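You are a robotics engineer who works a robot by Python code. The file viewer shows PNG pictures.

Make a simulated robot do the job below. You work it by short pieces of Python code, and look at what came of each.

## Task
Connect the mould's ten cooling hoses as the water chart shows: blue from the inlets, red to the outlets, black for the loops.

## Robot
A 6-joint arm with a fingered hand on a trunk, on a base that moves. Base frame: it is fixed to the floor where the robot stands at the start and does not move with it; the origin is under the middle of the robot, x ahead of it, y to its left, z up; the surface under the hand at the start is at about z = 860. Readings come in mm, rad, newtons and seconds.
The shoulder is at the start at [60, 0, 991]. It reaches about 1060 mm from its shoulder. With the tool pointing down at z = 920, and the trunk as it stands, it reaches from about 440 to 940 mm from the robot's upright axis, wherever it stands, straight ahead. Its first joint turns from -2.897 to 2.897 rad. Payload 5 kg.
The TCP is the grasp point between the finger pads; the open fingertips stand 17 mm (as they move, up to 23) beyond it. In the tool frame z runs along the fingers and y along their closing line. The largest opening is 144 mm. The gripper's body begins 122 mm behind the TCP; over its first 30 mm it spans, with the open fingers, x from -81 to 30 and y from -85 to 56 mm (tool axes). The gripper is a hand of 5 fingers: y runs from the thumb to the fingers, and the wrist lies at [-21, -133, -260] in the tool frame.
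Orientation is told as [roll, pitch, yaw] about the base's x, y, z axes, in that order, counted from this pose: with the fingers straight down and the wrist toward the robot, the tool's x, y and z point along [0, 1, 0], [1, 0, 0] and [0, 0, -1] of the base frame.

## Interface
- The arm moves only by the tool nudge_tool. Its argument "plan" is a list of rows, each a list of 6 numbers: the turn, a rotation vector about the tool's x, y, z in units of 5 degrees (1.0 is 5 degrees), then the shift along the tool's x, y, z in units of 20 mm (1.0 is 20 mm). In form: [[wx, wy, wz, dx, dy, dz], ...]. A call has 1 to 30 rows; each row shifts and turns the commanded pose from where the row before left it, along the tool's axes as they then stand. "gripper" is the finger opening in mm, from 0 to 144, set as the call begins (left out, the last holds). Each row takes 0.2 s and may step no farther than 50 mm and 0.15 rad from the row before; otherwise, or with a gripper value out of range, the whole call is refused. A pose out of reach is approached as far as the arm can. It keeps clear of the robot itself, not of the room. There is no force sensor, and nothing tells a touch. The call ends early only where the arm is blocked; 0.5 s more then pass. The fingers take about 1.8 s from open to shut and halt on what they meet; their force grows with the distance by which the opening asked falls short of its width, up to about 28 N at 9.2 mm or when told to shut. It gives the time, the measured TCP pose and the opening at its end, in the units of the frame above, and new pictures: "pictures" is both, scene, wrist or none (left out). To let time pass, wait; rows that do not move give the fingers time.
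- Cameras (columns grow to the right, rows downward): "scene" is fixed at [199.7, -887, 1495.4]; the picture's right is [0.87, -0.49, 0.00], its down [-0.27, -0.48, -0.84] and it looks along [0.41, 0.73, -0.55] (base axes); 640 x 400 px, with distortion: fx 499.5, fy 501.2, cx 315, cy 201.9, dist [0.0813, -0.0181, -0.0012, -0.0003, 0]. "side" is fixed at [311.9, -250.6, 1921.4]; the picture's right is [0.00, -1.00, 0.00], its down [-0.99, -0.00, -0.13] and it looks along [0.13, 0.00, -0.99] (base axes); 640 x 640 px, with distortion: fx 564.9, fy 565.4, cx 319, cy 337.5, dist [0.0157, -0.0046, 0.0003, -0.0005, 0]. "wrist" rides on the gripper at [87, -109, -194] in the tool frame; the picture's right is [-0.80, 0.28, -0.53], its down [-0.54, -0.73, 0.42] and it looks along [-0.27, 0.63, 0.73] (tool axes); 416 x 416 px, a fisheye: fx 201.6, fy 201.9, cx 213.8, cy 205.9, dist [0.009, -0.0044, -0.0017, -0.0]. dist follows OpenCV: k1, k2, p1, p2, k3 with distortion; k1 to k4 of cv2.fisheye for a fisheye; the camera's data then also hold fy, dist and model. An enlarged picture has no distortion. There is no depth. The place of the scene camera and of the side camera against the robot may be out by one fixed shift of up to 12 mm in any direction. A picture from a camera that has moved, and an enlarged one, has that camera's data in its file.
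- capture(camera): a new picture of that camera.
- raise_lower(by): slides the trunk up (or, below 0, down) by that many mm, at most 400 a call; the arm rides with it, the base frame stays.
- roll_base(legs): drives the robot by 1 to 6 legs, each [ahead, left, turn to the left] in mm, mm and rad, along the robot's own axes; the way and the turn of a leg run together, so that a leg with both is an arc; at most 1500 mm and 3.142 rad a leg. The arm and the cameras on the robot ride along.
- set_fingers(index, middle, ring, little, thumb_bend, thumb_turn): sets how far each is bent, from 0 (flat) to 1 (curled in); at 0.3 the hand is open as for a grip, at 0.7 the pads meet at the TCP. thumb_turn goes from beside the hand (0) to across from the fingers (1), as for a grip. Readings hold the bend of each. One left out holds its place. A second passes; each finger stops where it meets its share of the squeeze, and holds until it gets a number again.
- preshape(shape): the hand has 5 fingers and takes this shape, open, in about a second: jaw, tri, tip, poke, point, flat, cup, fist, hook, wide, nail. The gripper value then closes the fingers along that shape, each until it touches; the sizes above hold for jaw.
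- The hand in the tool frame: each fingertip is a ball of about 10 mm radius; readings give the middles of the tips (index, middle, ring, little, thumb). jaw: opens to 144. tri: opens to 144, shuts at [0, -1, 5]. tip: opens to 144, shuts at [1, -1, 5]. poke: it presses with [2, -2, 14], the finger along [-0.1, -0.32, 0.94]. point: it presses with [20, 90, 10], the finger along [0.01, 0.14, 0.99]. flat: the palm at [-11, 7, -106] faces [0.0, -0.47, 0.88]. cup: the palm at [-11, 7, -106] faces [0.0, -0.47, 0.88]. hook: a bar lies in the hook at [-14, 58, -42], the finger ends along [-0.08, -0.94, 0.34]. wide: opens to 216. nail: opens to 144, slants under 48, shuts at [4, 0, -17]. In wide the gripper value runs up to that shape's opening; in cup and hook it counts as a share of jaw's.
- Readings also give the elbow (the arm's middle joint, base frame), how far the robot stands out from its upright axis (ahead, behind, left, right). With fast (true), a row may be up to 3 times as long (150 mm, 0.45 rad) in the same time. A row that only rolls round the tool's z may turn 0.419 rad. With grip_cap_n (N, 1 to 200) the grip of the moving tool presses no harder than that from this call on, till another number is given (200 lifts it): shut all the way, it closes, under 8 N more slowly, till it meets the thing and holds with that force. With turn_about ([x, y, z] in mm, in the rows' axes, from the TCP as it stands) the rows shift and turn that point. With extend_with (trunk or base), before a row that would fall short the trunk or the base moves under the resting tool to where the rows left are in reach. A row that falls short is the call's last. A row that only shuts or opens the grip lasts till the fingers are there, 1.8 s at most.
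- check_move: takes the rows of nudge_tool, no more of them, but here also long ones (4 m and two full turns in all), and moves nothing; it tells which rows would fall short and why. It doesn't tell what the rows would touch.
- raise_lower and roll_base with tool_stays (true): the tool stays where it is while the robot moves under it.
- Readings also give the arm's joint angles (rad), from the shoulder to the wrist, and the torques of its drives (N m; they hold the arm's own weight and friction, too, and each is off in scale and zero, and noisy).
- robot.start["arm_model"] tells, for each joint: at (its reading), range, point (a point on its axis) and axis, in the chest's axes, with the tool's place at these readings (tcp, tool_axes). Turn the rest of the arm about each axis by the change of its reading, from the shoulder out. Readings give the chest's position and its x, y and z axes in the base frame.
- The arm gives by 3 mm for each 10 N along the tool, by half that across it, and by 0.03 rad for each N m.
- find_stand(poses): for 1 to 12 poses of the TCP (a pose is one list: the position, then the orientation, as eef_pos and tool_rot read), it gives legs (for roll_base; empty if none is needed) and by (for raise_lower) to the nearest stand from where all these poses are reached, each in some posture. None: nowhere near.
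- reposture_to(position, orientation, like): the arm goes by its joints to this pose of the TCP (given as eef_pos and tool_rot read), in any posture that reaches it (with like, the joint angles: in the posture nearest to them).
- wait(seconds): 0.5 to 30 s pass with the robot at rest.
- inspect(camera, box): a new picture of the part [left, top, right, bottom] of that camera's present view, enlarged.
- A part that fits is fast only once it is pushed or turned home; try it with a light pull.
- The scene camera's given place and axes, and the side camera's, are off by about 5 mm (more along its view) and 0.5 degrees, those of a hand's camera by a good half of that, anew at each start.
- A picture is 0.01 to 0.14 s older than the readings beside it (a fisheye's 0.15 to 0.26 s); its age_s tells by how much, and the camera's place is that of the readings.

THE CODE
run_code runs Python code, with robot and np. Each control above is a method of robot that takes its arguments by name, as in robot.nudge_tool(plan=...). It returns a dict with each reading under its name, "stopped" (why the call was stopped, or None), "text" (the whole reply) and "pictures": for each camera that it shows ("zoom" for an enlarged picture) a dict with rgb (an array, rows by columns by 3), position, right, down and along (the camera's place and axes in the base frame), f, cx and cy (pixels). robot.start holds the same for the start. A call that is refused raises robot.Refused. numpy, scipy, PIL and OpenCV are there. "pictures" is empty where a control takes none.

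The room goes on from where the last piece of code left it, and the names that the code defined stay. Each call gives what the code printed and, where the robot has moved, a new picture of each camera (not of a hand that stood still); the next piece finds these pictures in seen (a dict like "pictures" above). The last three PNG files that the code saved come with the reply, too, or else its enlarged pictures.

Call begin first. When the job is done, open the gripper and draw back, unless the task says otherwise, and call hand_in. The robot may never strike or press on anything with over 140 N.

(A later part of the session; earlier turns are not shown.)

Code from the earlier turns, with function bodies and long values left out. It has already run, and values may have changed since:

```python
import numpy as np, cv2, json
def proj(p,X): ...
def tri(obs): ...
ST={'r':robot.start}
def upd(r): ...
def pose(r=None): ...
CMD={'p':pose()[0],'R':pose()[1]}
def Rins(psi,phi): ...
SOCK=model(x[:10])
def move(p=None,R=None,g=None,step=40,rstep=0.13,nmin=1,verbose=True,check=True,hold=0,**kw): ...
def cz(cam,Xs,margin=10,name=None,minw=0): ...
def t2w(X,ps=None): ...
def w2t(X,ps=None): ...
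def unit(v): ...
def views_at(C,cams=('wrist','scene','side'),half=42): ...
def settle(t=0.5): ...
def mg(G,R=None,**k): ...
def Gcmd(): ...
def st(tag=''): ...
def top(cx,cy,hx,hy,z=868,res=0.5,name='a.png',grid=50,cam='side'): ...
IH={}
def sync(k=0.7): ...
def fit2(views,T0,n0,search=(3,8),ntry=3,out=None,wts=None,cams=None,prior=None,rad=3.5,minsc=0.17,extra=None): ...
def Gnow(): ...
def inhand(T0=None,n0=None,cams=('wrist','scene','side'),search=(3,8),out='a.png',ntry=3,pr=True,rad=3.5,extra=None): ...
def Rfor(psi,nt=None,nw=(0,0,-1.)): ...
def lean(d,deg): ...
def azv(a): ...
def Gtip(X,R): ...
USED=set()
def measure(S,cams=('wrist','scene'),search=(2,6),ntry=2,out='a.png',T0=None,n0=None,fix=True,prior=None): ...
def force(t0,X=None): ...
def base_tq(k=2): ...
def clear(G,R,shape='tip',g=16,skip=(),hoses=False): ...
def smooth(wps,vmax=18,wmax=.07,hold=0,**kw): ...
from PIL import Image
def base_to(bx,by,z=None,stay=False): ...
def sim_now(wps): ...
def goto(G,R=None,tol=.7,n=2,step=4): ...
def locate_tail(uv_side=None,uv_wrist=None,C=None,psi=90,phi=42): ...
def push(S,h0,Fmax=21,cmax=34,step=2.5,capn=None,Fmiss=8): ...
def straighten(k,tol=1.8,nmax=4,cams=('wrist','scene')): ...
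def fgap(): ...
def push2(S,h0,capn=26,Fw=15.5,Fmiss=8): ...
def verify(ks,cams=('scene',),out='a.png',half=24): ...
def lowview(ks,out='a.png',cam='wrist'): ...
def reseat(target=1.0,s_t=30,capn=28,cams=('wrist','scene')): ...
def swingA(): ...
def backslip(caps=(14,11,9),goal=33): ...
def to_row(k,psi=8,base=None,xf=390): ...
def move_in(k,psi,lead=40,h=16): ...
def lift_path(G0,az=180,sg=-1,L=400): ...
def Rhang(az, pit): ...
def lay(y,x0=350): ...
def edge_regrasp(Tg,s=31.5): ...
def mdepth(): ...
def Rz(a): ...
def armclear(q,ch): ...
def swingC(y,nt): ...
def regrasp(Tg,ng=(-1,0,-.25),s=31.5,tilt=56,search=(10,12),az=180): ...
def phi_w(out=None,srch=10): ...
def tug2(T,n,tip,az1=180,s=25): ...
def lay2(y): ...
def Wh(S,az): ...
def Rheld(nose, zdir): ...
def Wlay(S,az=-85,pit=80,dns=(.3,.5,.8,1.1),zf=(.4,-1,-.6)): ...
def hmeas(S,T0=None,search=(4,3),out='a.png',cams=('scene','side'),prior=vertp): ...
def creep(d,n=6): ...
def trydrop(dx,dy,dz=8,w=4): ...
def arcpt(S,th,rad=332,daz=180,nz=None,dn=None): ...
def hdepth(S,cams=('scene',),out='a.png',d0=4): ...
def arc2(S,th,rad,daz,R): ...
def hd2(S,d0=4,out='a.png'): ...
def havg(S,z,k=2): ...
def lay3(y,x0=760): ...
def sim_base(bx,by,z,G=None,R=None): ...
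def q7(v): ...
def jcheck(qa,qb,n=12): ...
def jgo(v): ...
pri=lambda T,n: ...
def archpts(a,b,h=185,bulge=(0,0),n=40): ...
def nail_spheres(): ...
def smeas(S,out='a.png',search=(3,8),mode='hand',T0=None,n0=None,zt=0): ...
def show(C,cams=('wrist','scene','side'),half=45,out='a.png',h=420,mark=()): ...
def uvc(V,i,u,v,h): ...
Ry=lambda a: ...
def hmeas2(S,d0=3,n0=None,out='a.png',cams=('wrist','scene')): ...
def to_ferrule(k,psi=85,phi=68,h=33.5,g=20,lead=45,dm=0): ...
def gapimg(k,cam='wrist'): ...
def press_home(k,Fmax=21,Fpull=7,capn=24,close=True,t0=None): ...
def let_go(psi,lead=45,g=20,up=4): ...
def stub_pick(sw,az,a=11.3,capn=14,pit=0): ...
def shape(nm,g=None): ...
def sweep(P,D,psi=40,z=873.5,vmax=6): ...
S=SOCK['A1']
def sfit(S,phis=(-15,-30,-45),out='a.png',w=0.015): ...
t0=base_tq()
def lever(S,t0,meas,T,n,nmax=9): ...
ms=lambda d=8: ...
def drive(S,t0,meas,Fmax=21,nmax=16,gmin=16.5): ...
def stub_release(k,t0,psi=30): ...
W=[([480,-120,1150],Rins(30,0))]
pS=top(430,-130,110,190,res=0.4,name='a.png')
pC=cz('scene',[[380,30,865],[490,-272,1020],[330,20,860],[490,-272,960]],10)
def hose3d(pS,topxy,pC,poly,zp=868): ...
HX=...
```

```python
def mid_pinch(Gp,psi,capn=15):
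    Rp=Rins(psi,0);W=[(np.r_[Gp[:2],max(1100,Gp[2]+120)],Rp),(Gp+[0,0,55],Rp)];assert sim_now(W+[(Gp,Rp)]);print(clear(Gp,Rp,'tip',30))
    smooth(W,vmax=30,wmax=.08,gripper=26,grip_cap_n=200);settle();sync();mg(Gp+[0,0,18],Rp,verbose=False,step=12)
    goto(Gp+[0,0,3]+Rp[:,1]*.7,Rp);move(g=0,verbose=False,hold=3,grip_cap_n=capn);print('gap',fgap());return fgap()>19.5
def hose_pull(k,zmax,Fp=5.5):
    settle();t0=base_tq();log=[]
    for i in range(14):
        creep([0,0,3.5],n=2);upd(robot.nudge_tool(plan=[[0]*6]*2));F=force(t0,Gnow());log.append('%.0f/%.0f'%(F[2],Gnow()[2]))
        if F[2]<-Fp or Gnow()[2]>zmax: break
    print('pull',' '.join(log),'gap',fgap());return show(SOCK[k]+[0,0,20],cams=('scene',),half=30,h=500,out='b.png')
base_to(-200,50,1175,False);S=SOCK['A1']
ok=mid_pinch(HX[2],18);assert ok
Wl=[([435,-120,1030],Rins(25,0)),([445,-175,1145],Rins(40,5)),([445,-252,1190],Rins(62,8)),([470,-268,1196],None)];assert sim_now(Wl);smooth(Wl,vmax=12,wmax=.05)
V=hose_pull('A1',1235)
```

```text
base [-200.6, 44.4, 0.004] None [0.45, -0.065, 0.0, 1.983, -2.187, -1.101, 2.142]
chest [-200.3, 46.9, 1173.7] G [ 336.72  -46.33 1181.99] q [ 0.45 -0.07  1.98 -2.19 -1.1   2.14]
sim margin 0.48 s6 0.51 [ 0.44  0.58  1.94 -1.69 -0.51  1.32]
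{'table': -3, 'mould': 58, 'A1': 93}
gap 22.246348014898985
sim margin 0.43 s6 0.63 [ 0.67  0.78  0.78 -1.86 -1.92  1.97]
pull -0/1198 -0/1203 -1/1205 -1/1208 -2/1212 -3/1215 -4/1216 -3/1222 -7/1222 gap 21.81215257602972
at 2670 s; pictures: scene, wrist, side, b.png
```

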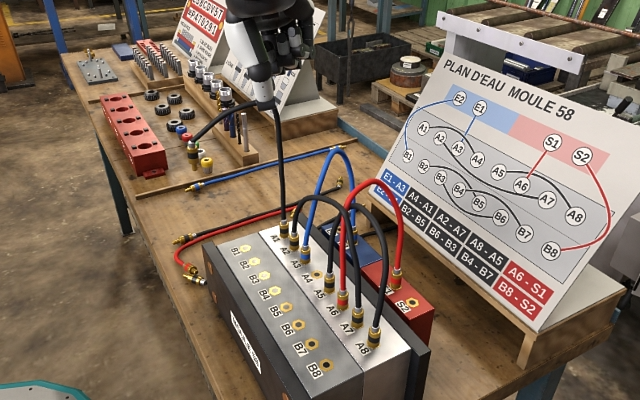

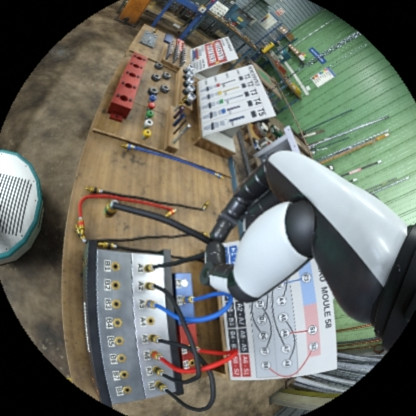

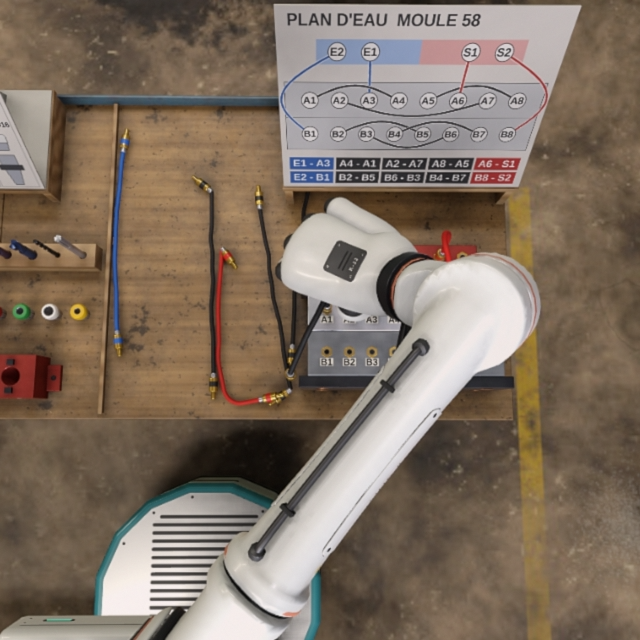

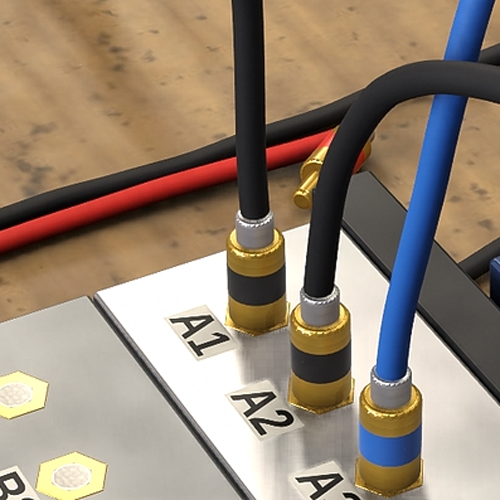

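```python
W=[([445,-268,1192],None),([355,-272,1155],Rins(78,10)),([297,-272,1078],Rins(86,12)),([283,-272,1020],Rins(88,15))];assert sim_now(W);print(clear(*W[-1],'tip',30));smooth(W,vmax=10,wmax=.05);settle(1)
print(np.round(force(base_tq(),Gnow()),1),fgap())
move(g=34,verbose=False,hold=4,grip_cap_n=200);W=[([245,-262,1080],Rins(80,30))];assert sim_now(W);smooth(W,vmax=15,wmax=.05);shape('tip',27);settle(3)
V=show([300,-270,900],cams=('wrist','scene'),half=110,h=600)
```

```text
sim margin 0.60 s6 1.69 [ 0.87  0.56  1.59 -2.03 -1.69  0.93]
{'mould': 59, 'table': 127, 'A1': 157}
[-0.1  0.1 -0.1] 21.56919099085545
sim margin 0.67 s6 1.58 [ 1.01  0.28  1.89 -1.87 -1.58  0.67]
at 2693 s; pictures: scene, wrist, side, a.png
```

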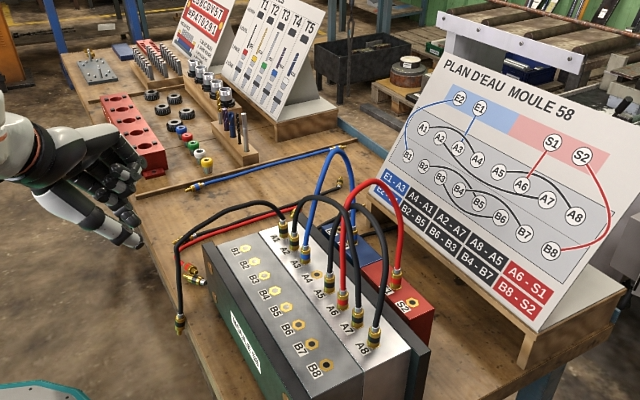

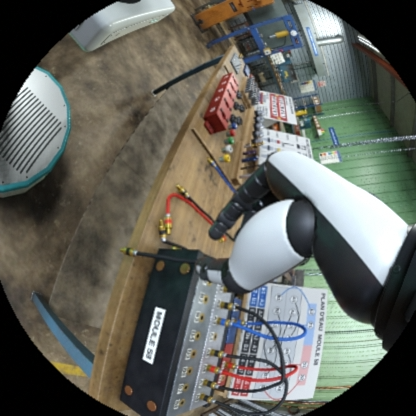

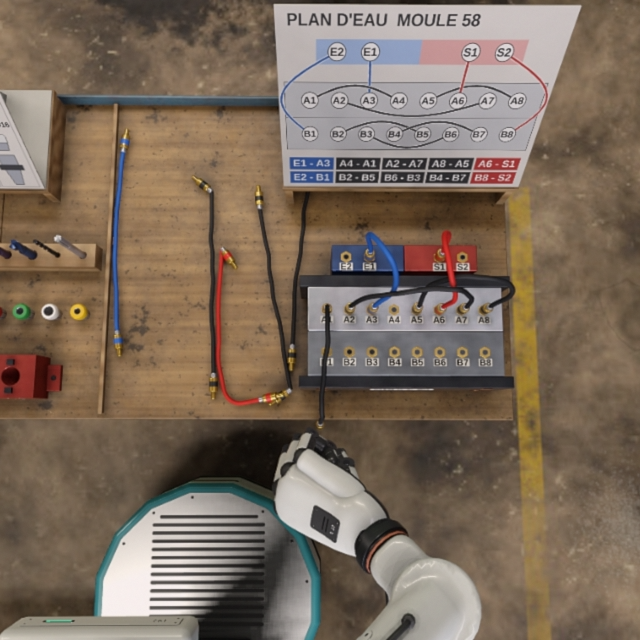

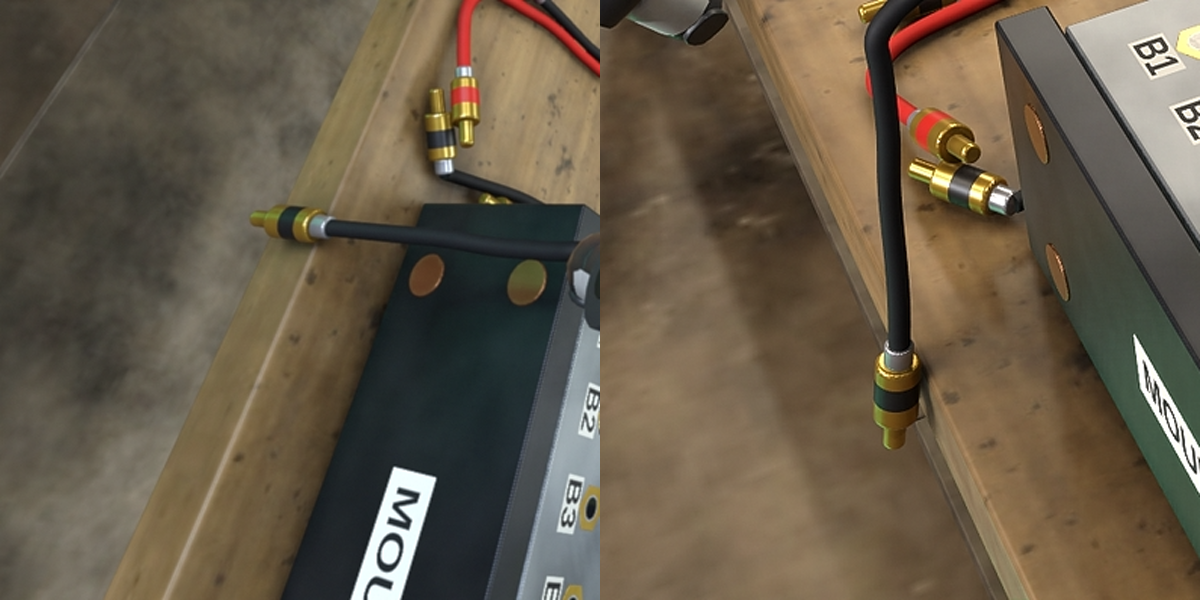

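```python
C,e=tri([uvc(V,0,290,224,600),uvc(V,1,896,396,600)]);print(C,e)
T,n=locate_tail(C=C,psi=90,phi=55)
V=views_at(T-24*n,('wrist','scene'),half=42);T,n,sc=fit2(V,T,n,search=(2,4),ntry=2,wts=[1,1],out='b.png');print(T,n,sc,T-46*n,T-33*n)
```

```text
[ 294.07 -261.67  849.49] [0.7, 0.7]
sim margin 0.25 s6 1.15 [ 1.09  0.83  1.88 -1.58 -1.48 -0.3 ]
wrist only [ 288.84 -261.56  826.96] [-0.14  0.02 -0.99] ([0.48, 0.33], [0.5, 0.5])
with side [ 291.79 -261.94  826.17] [-0.09  0.01 -1.  ] ([0.46, 0.25, 0.51], [0.1, 1.6, 1.6])
[ 289.37 -260.9   826.39] [-0.18  0.03 -0.98] ([0.37, 0.5], [0.3, 0.3]) [ 297.78 -262.05  871.61] [ 295.4  -261.73  858.83]
at 2698 s; pictures: scene, wrist, side, a.png, b.png
```

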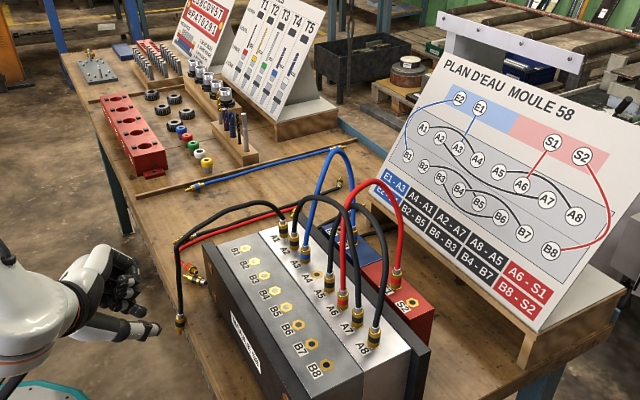

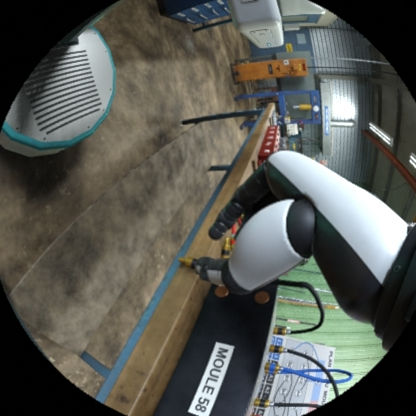

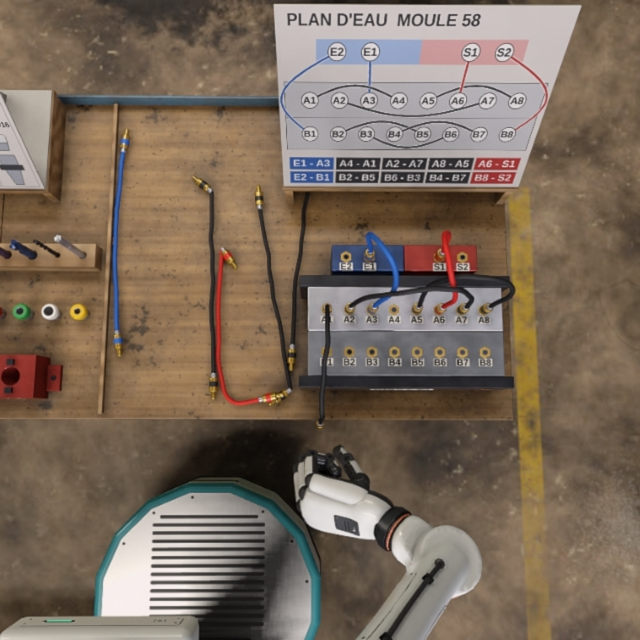

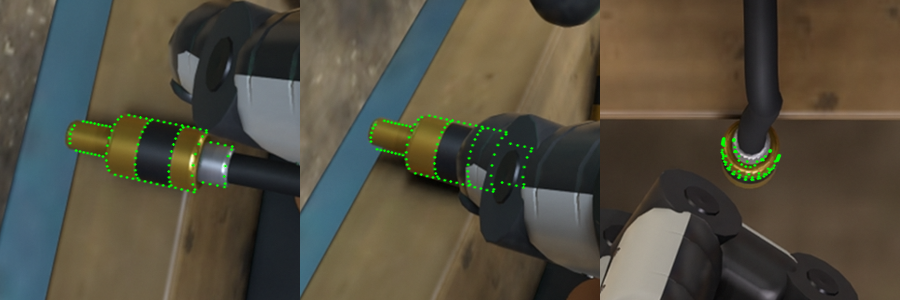

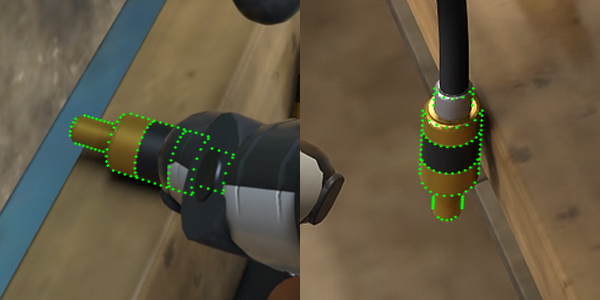

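```python
def ferrule_approach(T,n,phi=60,s=45.5,psi=90,dm=0.5):
    R=Rins(psi,phi);m=azv(psi+90);G=T-s*n+R[:,1]*.8-m*dm
    W=[(G+m*35+[0,0,8],R)];assert sim_now(W+[(G,R)]);smooth(W,vmax=20,wmax=.08,gripper=22,grip_cap_n=200);settle();sync(.6);t0=base_tq()
    goto(G+m*7+[0,0,2],R,tol=.9,n=1,step=6);F1=force(t0,Gnow());e=goto(G,R,tol=.8,n=1,step=2.5);settle();print('err',e,np.round(F1,1),np.round(force(t0,Gnow()),1))
    IH['T']=w2t(T);IH['n']=n@pose()[1];f=ST['r']['fingertips'];return show(Gnow()+[0,0,-8],half=32,h=480,mark=[t2w(f[0]),t2w(f[4]),T-46*n])
T=np.array([290,-261.5,826.4]);n=unit([-.14,.02,-.99]);V=ferrule_approach(T,n,phi=61)
```

```text
sim margin 0.62 s6 1.55 [ 1.12  0.84  1.89 -1.5  -1.55 -0.38]
err [-0.02  0.72 -0.13] [-0.5  0.3 -0.7] [-0.2  0.5 -0.5]
at 2705 s; pictures: scene, wrist, side, a.png
```

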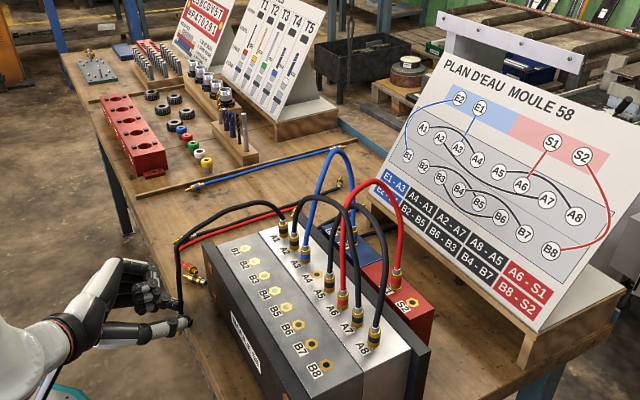

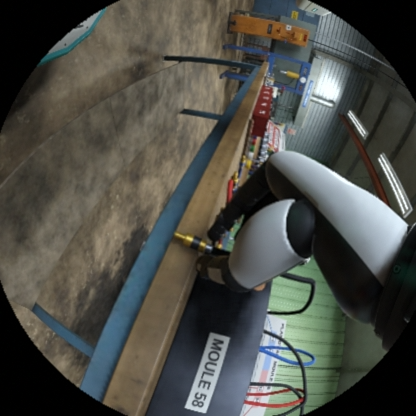

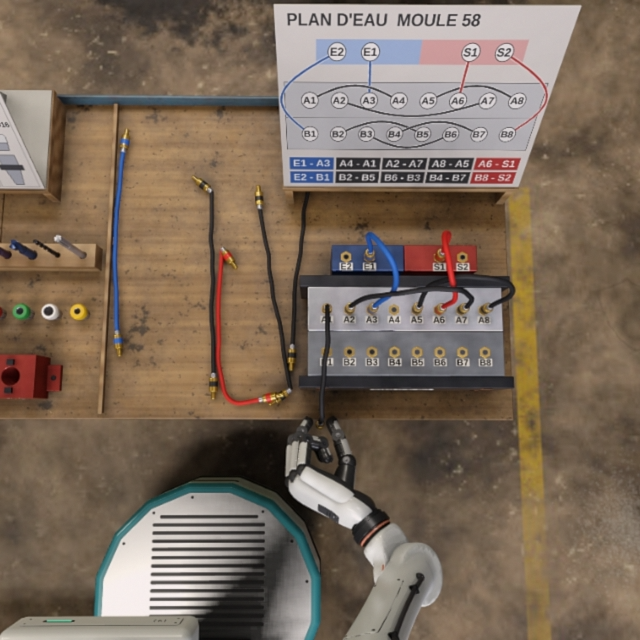

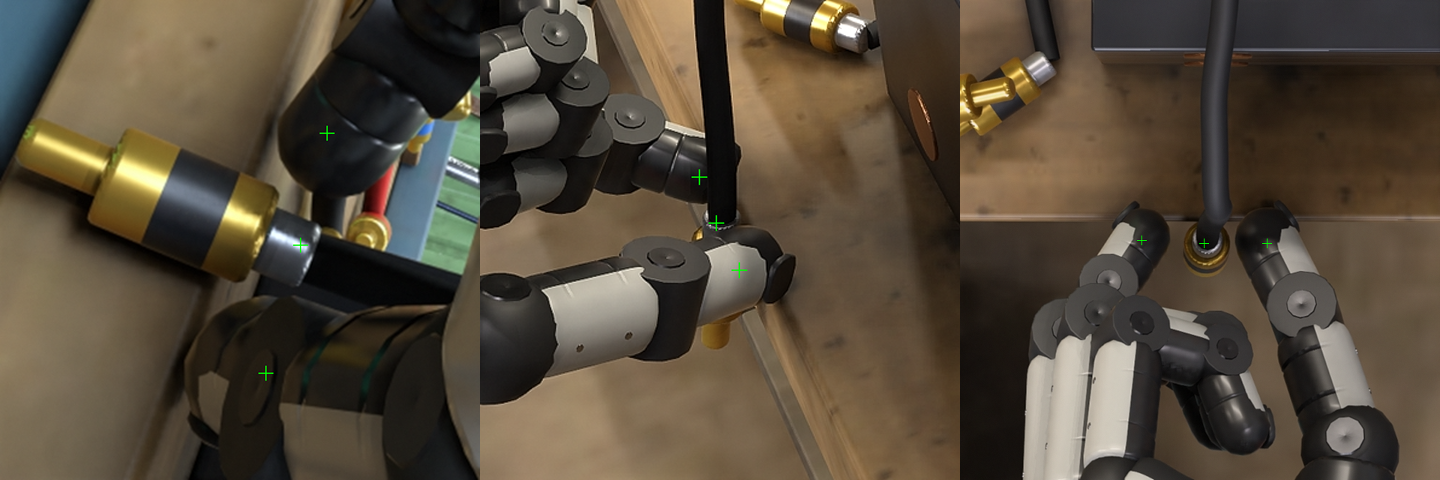

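```python
creep([0,-.5,-.5],n=2);move(g=0,verbose=False,hold=2,grip_cap_n=6);print(fgap());move(g=0,verbose=False,hold=2,grip_cap_n=20);print(fgap())
G=Gcmd();W=[(G+[-18,0,10],None),([275,G[1],950],Rins(80,56)),([300,-280,1060],Rins(62,52))];assert sim_now(W);smooth(W,vmax=12,wmax=.04);settle();print(fgap())
T,n=inhand(search=(3,12),ntry=4,cams=('wrist','scene'));print(mdepth())
```

```text
27.994820949597088
26.98925712204765
sim margin 0.34 s6 1.21 [ 1.04  0.17  2.23 -1.44 -1.21  0.07]
26.98925712204765
tip [ 285.39 -272.22 1016.91] n [-0.38  0.14 -0.92] ([0.57, 0.34], [0.1, 0.4]) | tool T [45.57 -1.17 17.66] n [ 0.97 -0.05  0.24] phi 76.0 s 46.8 off [0.02 2.15 0.34] w 0.3
(np.float64(-1.401795888611052), array([ 0.24,  0.  , -0.97]), np.float64(46.69950188669066))
at 2713 s; pictures: scene, wrist, side, a.png
```

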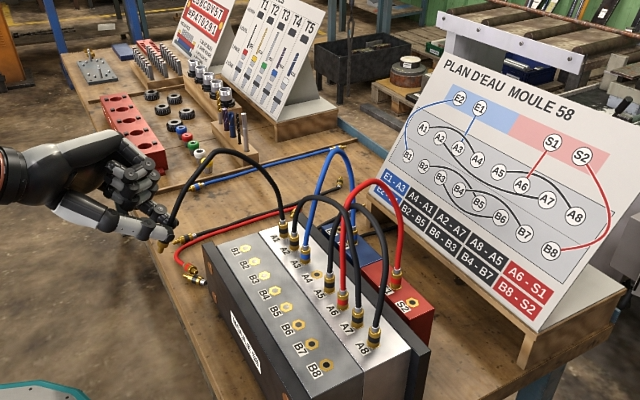

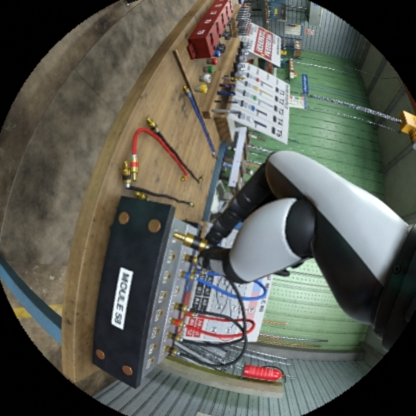

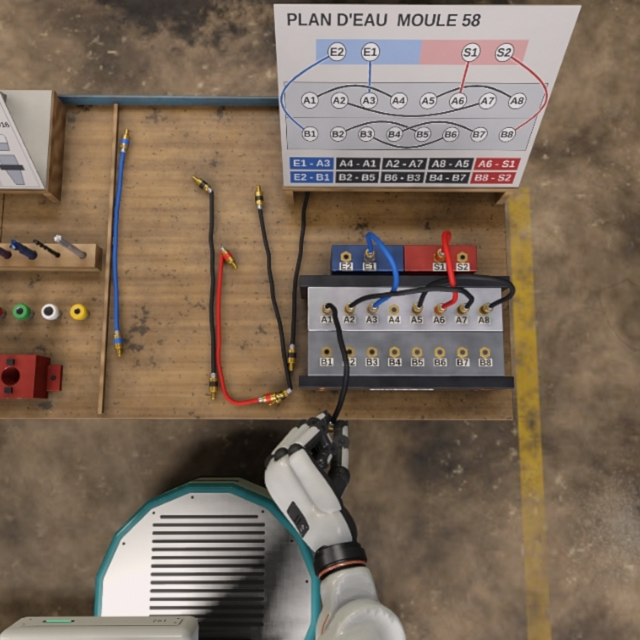

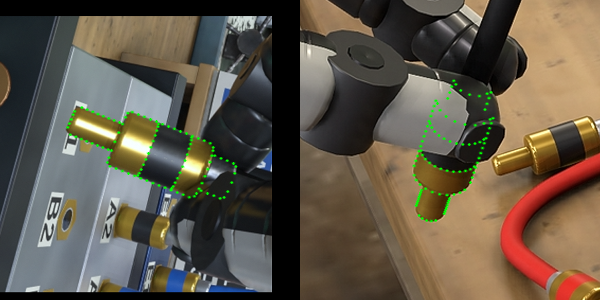

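```python
S=SOCK['A4'];Rf=Rfor(76);Gf=Gtip(S+[0,0,8],Rf)
W=[([370,-345,1065],Rfor(62,None,lean(azv(10),17))),([425,-385,1045],Rfor(70,None,lean(azv(30),7))),(Gf+[-25,0,4],Rf),(Gf,Rf),(Gf+[0,0,-22],Rf)]
print([clear(*w,'tip',8) for w in W]);assert sim_now(W);smooth(W[:3],vmax=9,wmax=.04);settle();sync();print(fgap())
T,n=inhand(search=(3,12),ntry=4,cams=('wrist','scene'))
```

```text
[{'mould': 81, 'A3': 110, 'A2': 112}, {'A3': 58, 'mould': 63, 'A5': 67}, {'A5': 27, 'A3': 27, 'mould': 49}, {'A3': 14, 'A5': 16, 'A2': 35}, {'A3': 2, 'A5': 8, 'mould': 23}]
sim margin 0.42 s6 1.12 [ 0.97  0.92  1.47 -1.08 -1.58 -0.15]
26.98925712204765
tip [ 470.39 -388.48  984.71] n [ 0.16 -0.02 -0.99] ([0.53, 0.27], [0.0, 0.0]) | tool T [44.19 -2.44 22.7 ] n [ 0.92 -0.02  0.39] phi 66.8 s 47.1 off [ 0.8  -0.33 -1.88] w 0.3
at 2720 s; pictures: scene, wrist, side, a.png
```

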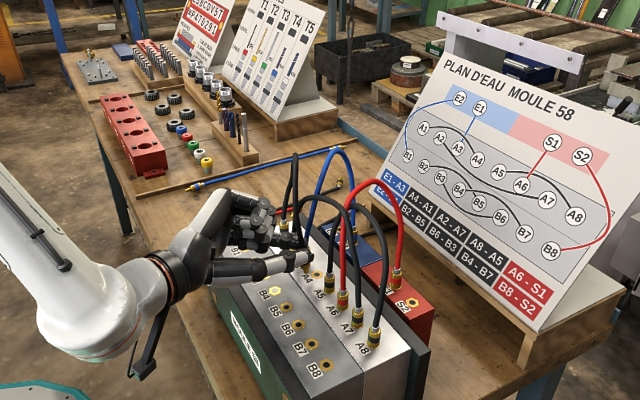

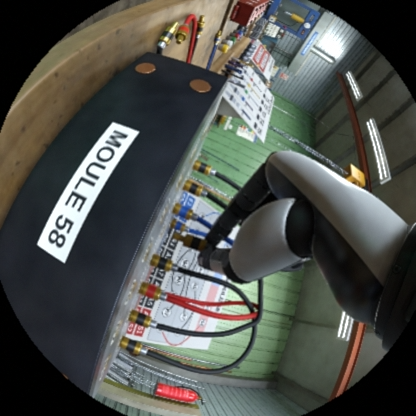

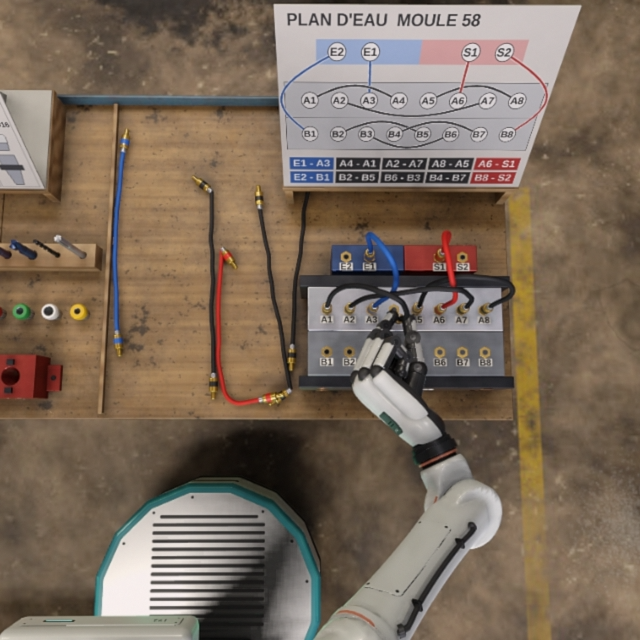

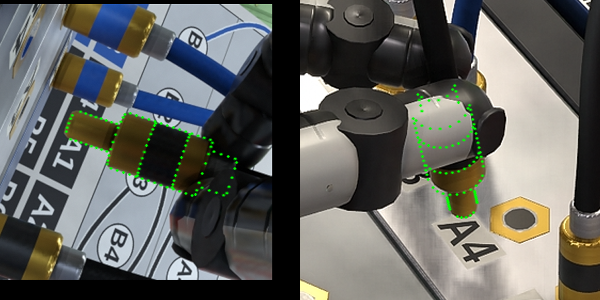

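```python
Rf=Rfor(77,None,lean(azv(175),2));Gf=Gtip(S+[0,0,7],Rf);W=[(Gf,Rf)];print(clear(Gf+[0,0,-21],Rf,'tip',8));assert sim_now(W);smooth(W,vmax=5,wmax=.03);settle(1);sync(.5)
T,n=measure(S,search=(3,8),ntry=3,fix=False);creep(S+[0,0,3]-T,n=4);settle();T,n=measure(S,search=(2,4),fix=False,out='b.png');print(fgap())
```

```text
{'A3': 1, 'A5': 10, 'mould': 23}
sim margin 1.09 s6 1.51 [ 0.95  0.84  1.44 -1.24 -1.51  0.01]
tip-socket [ 3.42 -0.7   8.31] n [ 0.01 -0.02 -1.  ] tilt 1.4 ([0.53, 0.41], [0.1, 0.1]) | tool T [41.94 -2.24 25.62] n [ 0.92 -0.05  0.38] w 0.3
tip-socket [-0.08  0.79  2.43] n [ 0.02 -0.01 -1.  ] tilt 1.1 ([0.54, 0.38], [0.2, 0.2]) | tool T [42.36 -1.56 24.  ] n [ 0.92 -0.04  0.38] w 0.3
26.98925712204765
at 2725 s; pictures: scene, wrist, side, a.png, b.png
```

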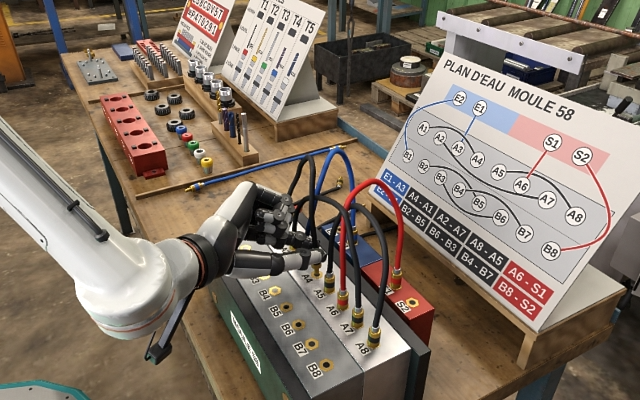

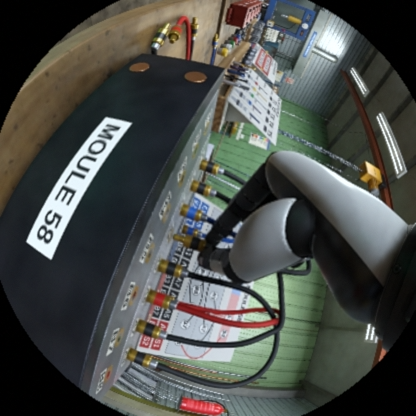

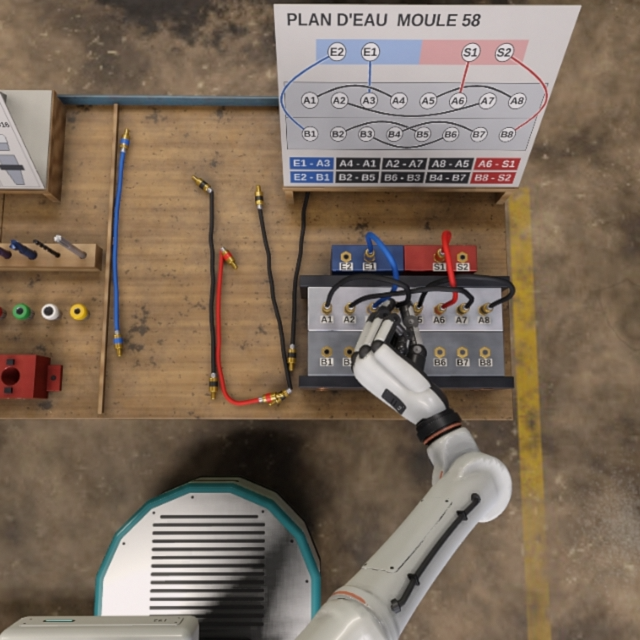

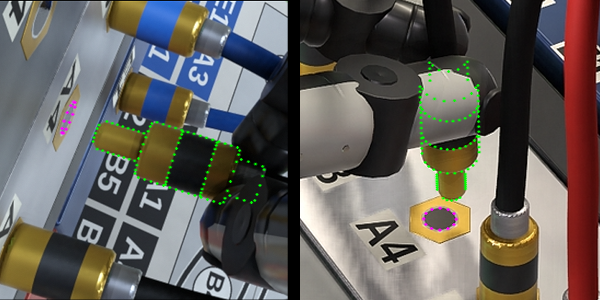

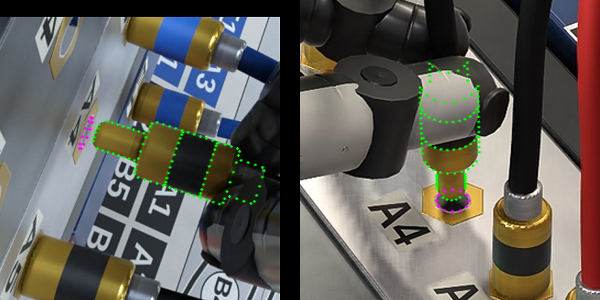

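```python
t0=base_tq();creep([0.1,-.8,-1],n=3);creep([0,0,-6],n=4);settle();print(np.round(force(t0),1))
def mw(d=8):
    T,n=hmeas2(S,d0=d,n0=[0,0,-1]);IH['sc']=[1];return T,n
T,n=mw(4)
if S[2]-T[2]>2.5 and np.hypot(*(T-S)[:2])<1.5:
    move(g=0,verbose=False,hold=2,grip_cap_n=24);T,n=drive(S,t0,mw,gmin=19.5)
Image.fromarray(gapimg('A4')).save('b.png')
```

```text
[-0.1 -0.2  1.6]
tip-S [ 0.2  0.8 -3.8] top leans [-0.04  0.03] ([0.49, 0.34], [0.3, 0.3]) gap 27.0
F [0.8 1.2 3.8] G [-3.5 -0.7 39.8] tip-S [ 0.1  0.6 -5.6] top leans [-0.06  0.03] ([0.47, 0.32], [0.6, 0.6]) gap 25.6
F [0.5 1.2 4.3] G [-3.2  0.1 38. ] tip-S [ 0.3  0.7 -8.3] top leans [-0.03  0.03] ([0.43, 0.28], [0.0, 0.0]) gap 25.6
F [0.7 1.2 7.8] G [-3.3  0.1 37.5] tip-S [ 0.2  0.7 -8.3] top leans [-0.03  0.03] ([0.43, 0.27], [0.3, 0.3]) gap 25.6
F [ 0.6  1.6 10.7] G [-2.9 -0.3 36.4] tip-S [ 0.2  0.4 -8.9] top leans [-0.04  0.03] ([0.41, 0.26], [0.1, 0.1]) gap 25.1
F [ 1.2  2.3 12.6] G [-3.2 -0.1 36.3] tip-S [  0.1   0.7 -10.5] top leans [-0.01  0.05] ([0.39, 0.25], [0.3, 0.3]) gap 25.1
F [ 1.  1. 13.] G [-1.3  1.2 36. ] tip-S [ 0.1 -0.1 -9. ] top leans [-0.02  0.05] ([0.39, 0.26], [0.5, 0.5]) gap 25.1
F [ 2.2  2.1 14.7] G [-1.7  0.6 34.8] tip-S [  0.2   0.2 -10.3] top leans [-0.03  0.06] ([0.39, 0.25], [0.4, 0.4]) gap 25.1
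F [ 0.3  2.4 11.1] G [-2.1 -0.7 31.5] tip-S [ -0.5   0.  -15. ] top leans [0.04 0.05] ([0.33, 0.22], [0.1, 0.1]) gap 25.1
F [ 0.8  3.  12.6] G [-2.4  0.8 29.7] tip-S [ -0.8   0.  -15. ] top leans [0.03 0.05] ([0.33, 0.23], [0.6, 0.6]) gap 26.0
F [ 1.3  3.2 16.4] G [-2.1  0.6 29.4] tip-S [ -1.2  -0.3 -16.4] top leans [0.06 0.08] ([0.31, 0.23], [0.4, 0.4]) gap 26.0
F [ 2.9  3.1 19.7] G [-1.7  0.9 29.8] tip-S [ -0.4   0.5 -14.1] top leans [0.   0.02] ([0.36, 0.24], [0.9, 0.9]) gap 25.8
at 2743 s; pictures: scene, wrist, side, a.png, b.png
```

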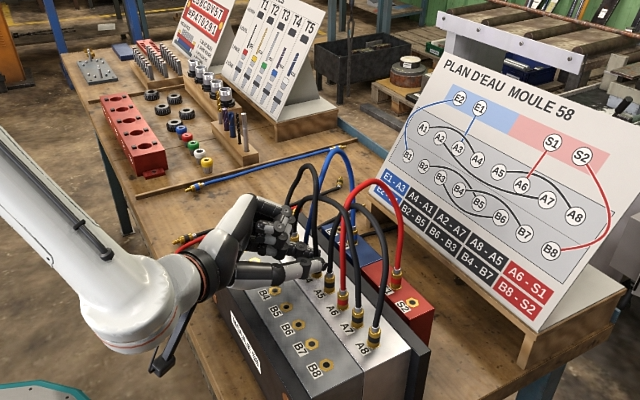

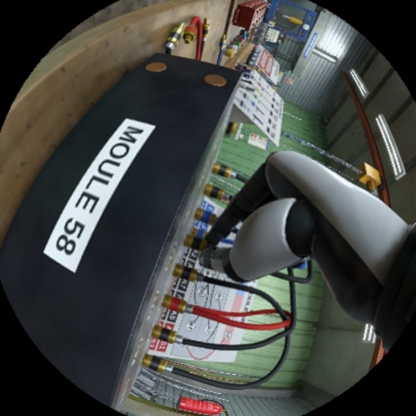

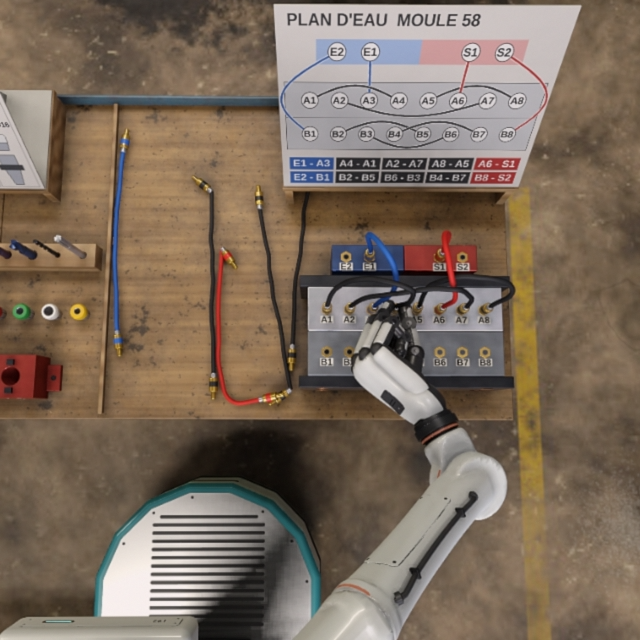

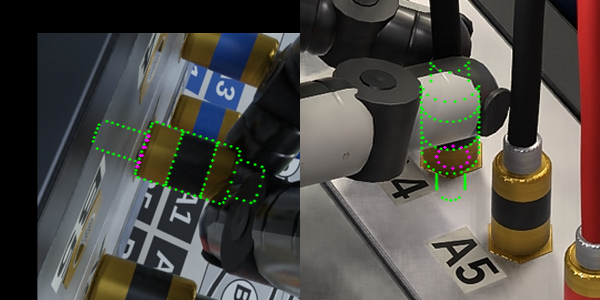

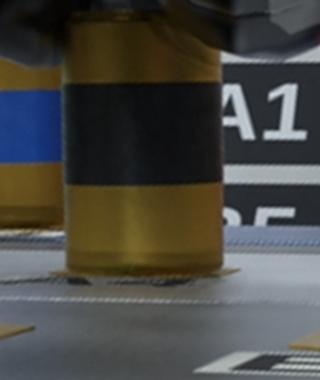

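```python
press_home('A4',Fmax=19,close=False,t0=t0);USED.add('A4');let_go(77,60,up=8)
W=[([420,-330,1012],Rins(80,70))];assert sim_now(W);smooth(W,vmax=15,wmax=.05);settle()
def gaps(ks,out='b.png'):
    ims=[]
    for k in ks:
        im=gapimg(k);cv2.putText(im,k,(5,22),0,.7,(0,255,0),2);ims.append(im)
    c=min(len(ims),4)
    while len(ims)%c: ims.append(ims[0]*0)
    Image.fromarray(np.vstack([np.hstack(ims[i:i+c]) for i in range(0,len(ims),c)])).save(out)
gaps(['A1','A2','A3','A4','A5','A8','E1','S1'])
```

```text
23/29.8/g25 UP 17/30.2/g25 11/30.4/g25 3/31.5/g25 -0/31.6/g23 -7/32.0/g23
sim margin 0.82 s6 1.57 [ 1.    0.71  1.74 -1.24 -1.57 -0.18]
at 2756 s; pictures: scene, wrist, side, a.png, b.png
```

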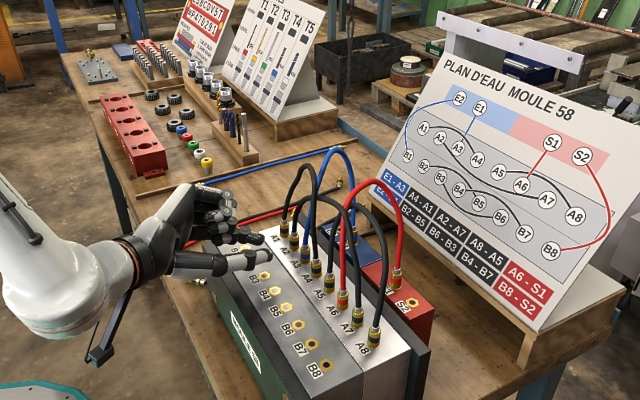

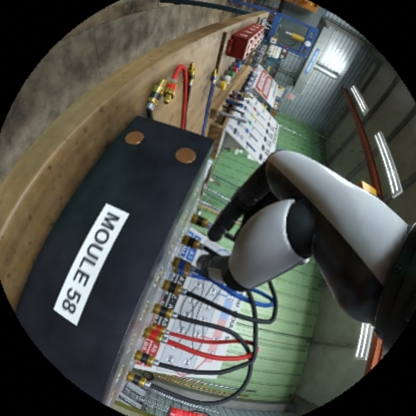

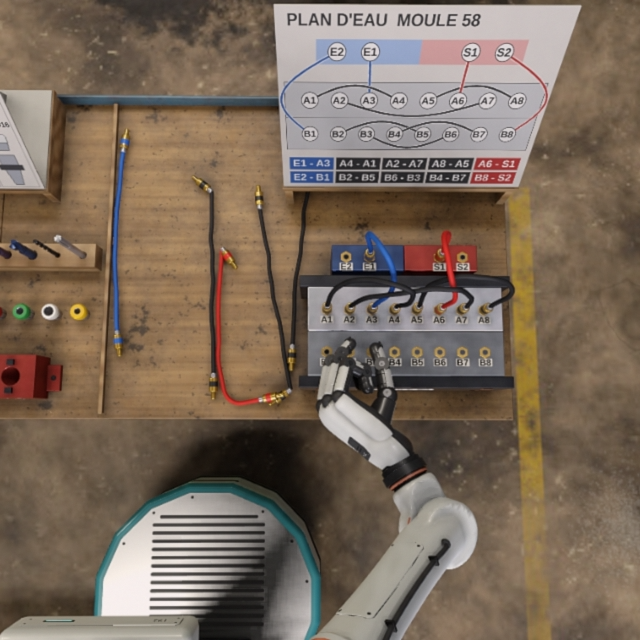

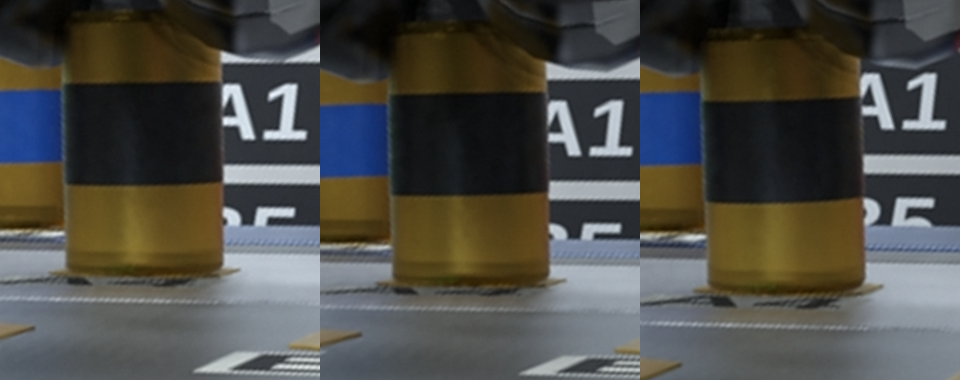

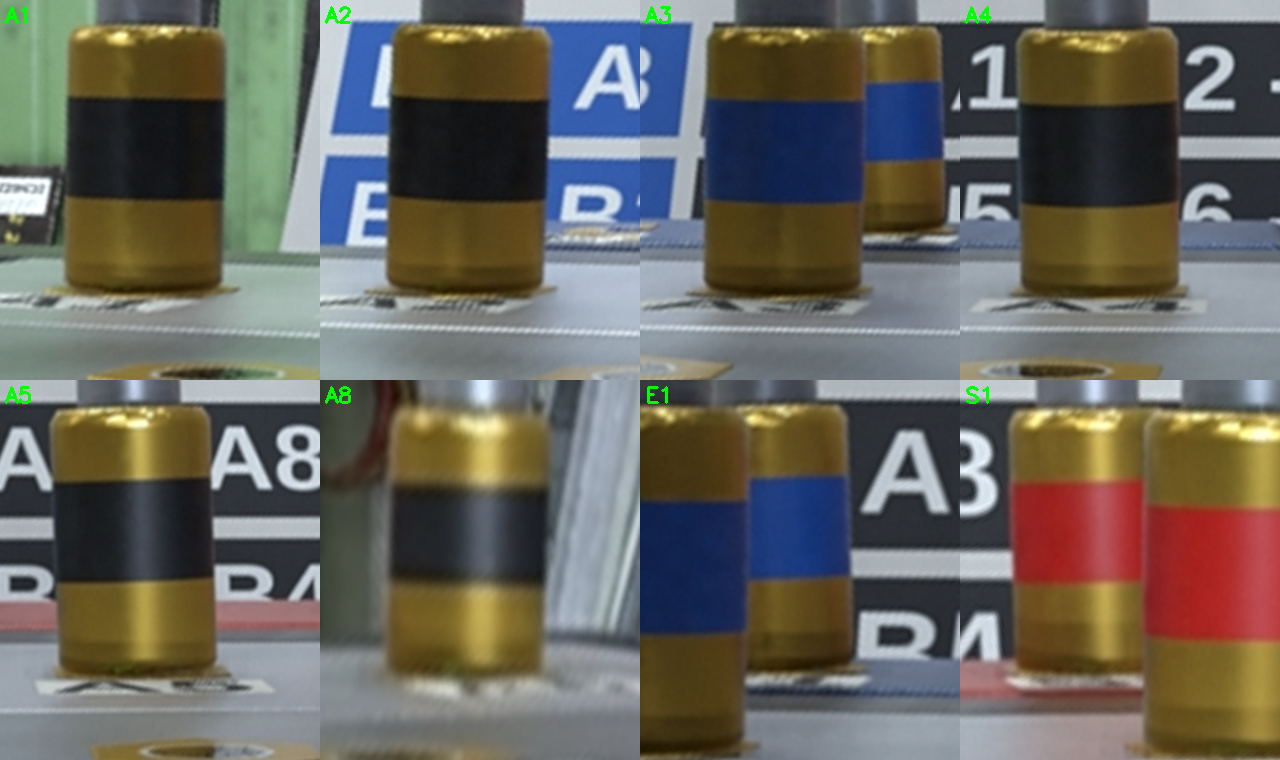

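```python
st()
W=[(np.array([380,-300,1050.]),Rins(80,55)),(np.array([330,-150,1120.]),Rins(70,20))]
print(sim_now(W));smooth(W,vmax=25,wmax=.08);settle()
pS=top(600,-60,330,260,res=.7)
```

```text
 G [ 420.3  -331.47 1010.99] cmd [ 420. -330. 1012.] w 21.7 f [ 0.8 19.6  6.2] [  0.6 -21.5   3.5] tq [  1.79 -26.63 -12.11   2.    -1.    -0.14]
sim margin 0.51 s6 1.36 [ 0.69  0.11  1.91 -1.95 -1.4   1.17]
True
at 2761 s; pictures: scene, wrist, side, a.png
```

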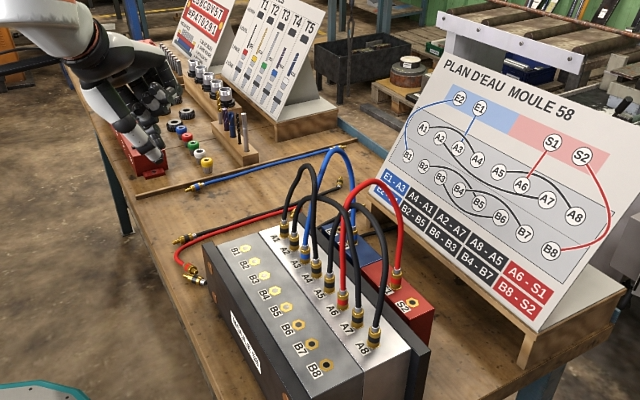

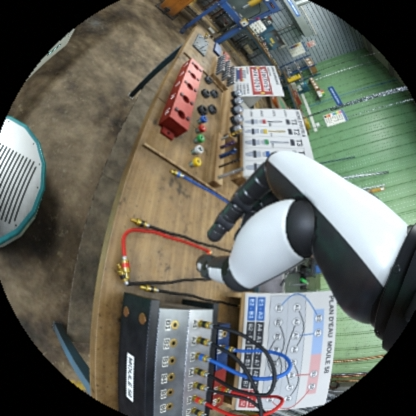

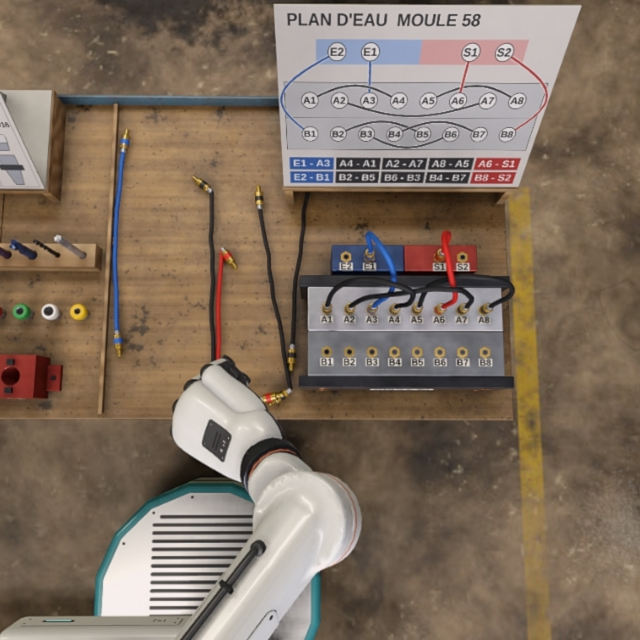

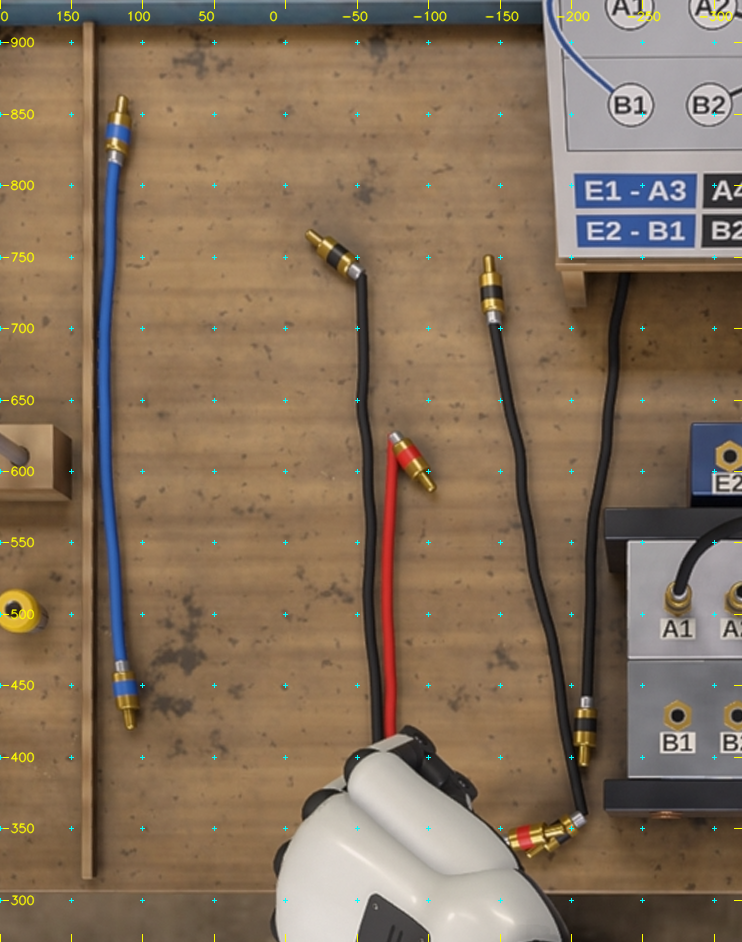

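```python
W=[(np.array([420,-80,1110.]),Rins(50,0))]
print(sim_now(W));smooth(W,vmax=30,wmax=.08);settle()
print(sim_base(-50,-20,1140));base_to(-50,-20,1140)
shape('poke')
sweep((670,-74),(0,62),psi=40)
W=[(np.array([560,60,1060.]),Rins(40,0))];print(sim_now(W));smooth(W,vmax=30,wmax=.08);settle()
pS=top(600,-60,330,260,res=.7)
```

```text
sim margin 0.57 s6 1.32 [ 0.46  0.33  1.63 -2.07 -1.32  1.88]
True
base sim margin 0.26 s6 1.30 [ 0.47 -0.14  2.1  -2.06 -1.32  1.87]
True
base [-46.3, -19.2, -0.003] None [0.459, 0.335, 0.0, 1.627, -2.066, -1.321, 1.88]
chest [-45.2, -18.0, 1138.1] G [ 573.94 -147.39 1073.65] q [ 0.46  0.34  1.63 -2.07 -1.32  1.88]
sim margin 0.75 s6 0.68 [ 0.16  0.68  1.65 -2.   -0.68  1.69]
[670.8  -75.83 872.9 ] [ 0.4 -0.   0.1]
[0.  0.2 0.2]
sim margin 0.51 s6 0.79 [ 0.05  0.11  1.93 -2.25 -0.83  2.18]
True
at 2785 s; pictures: scene, wrist, side, a.png
```

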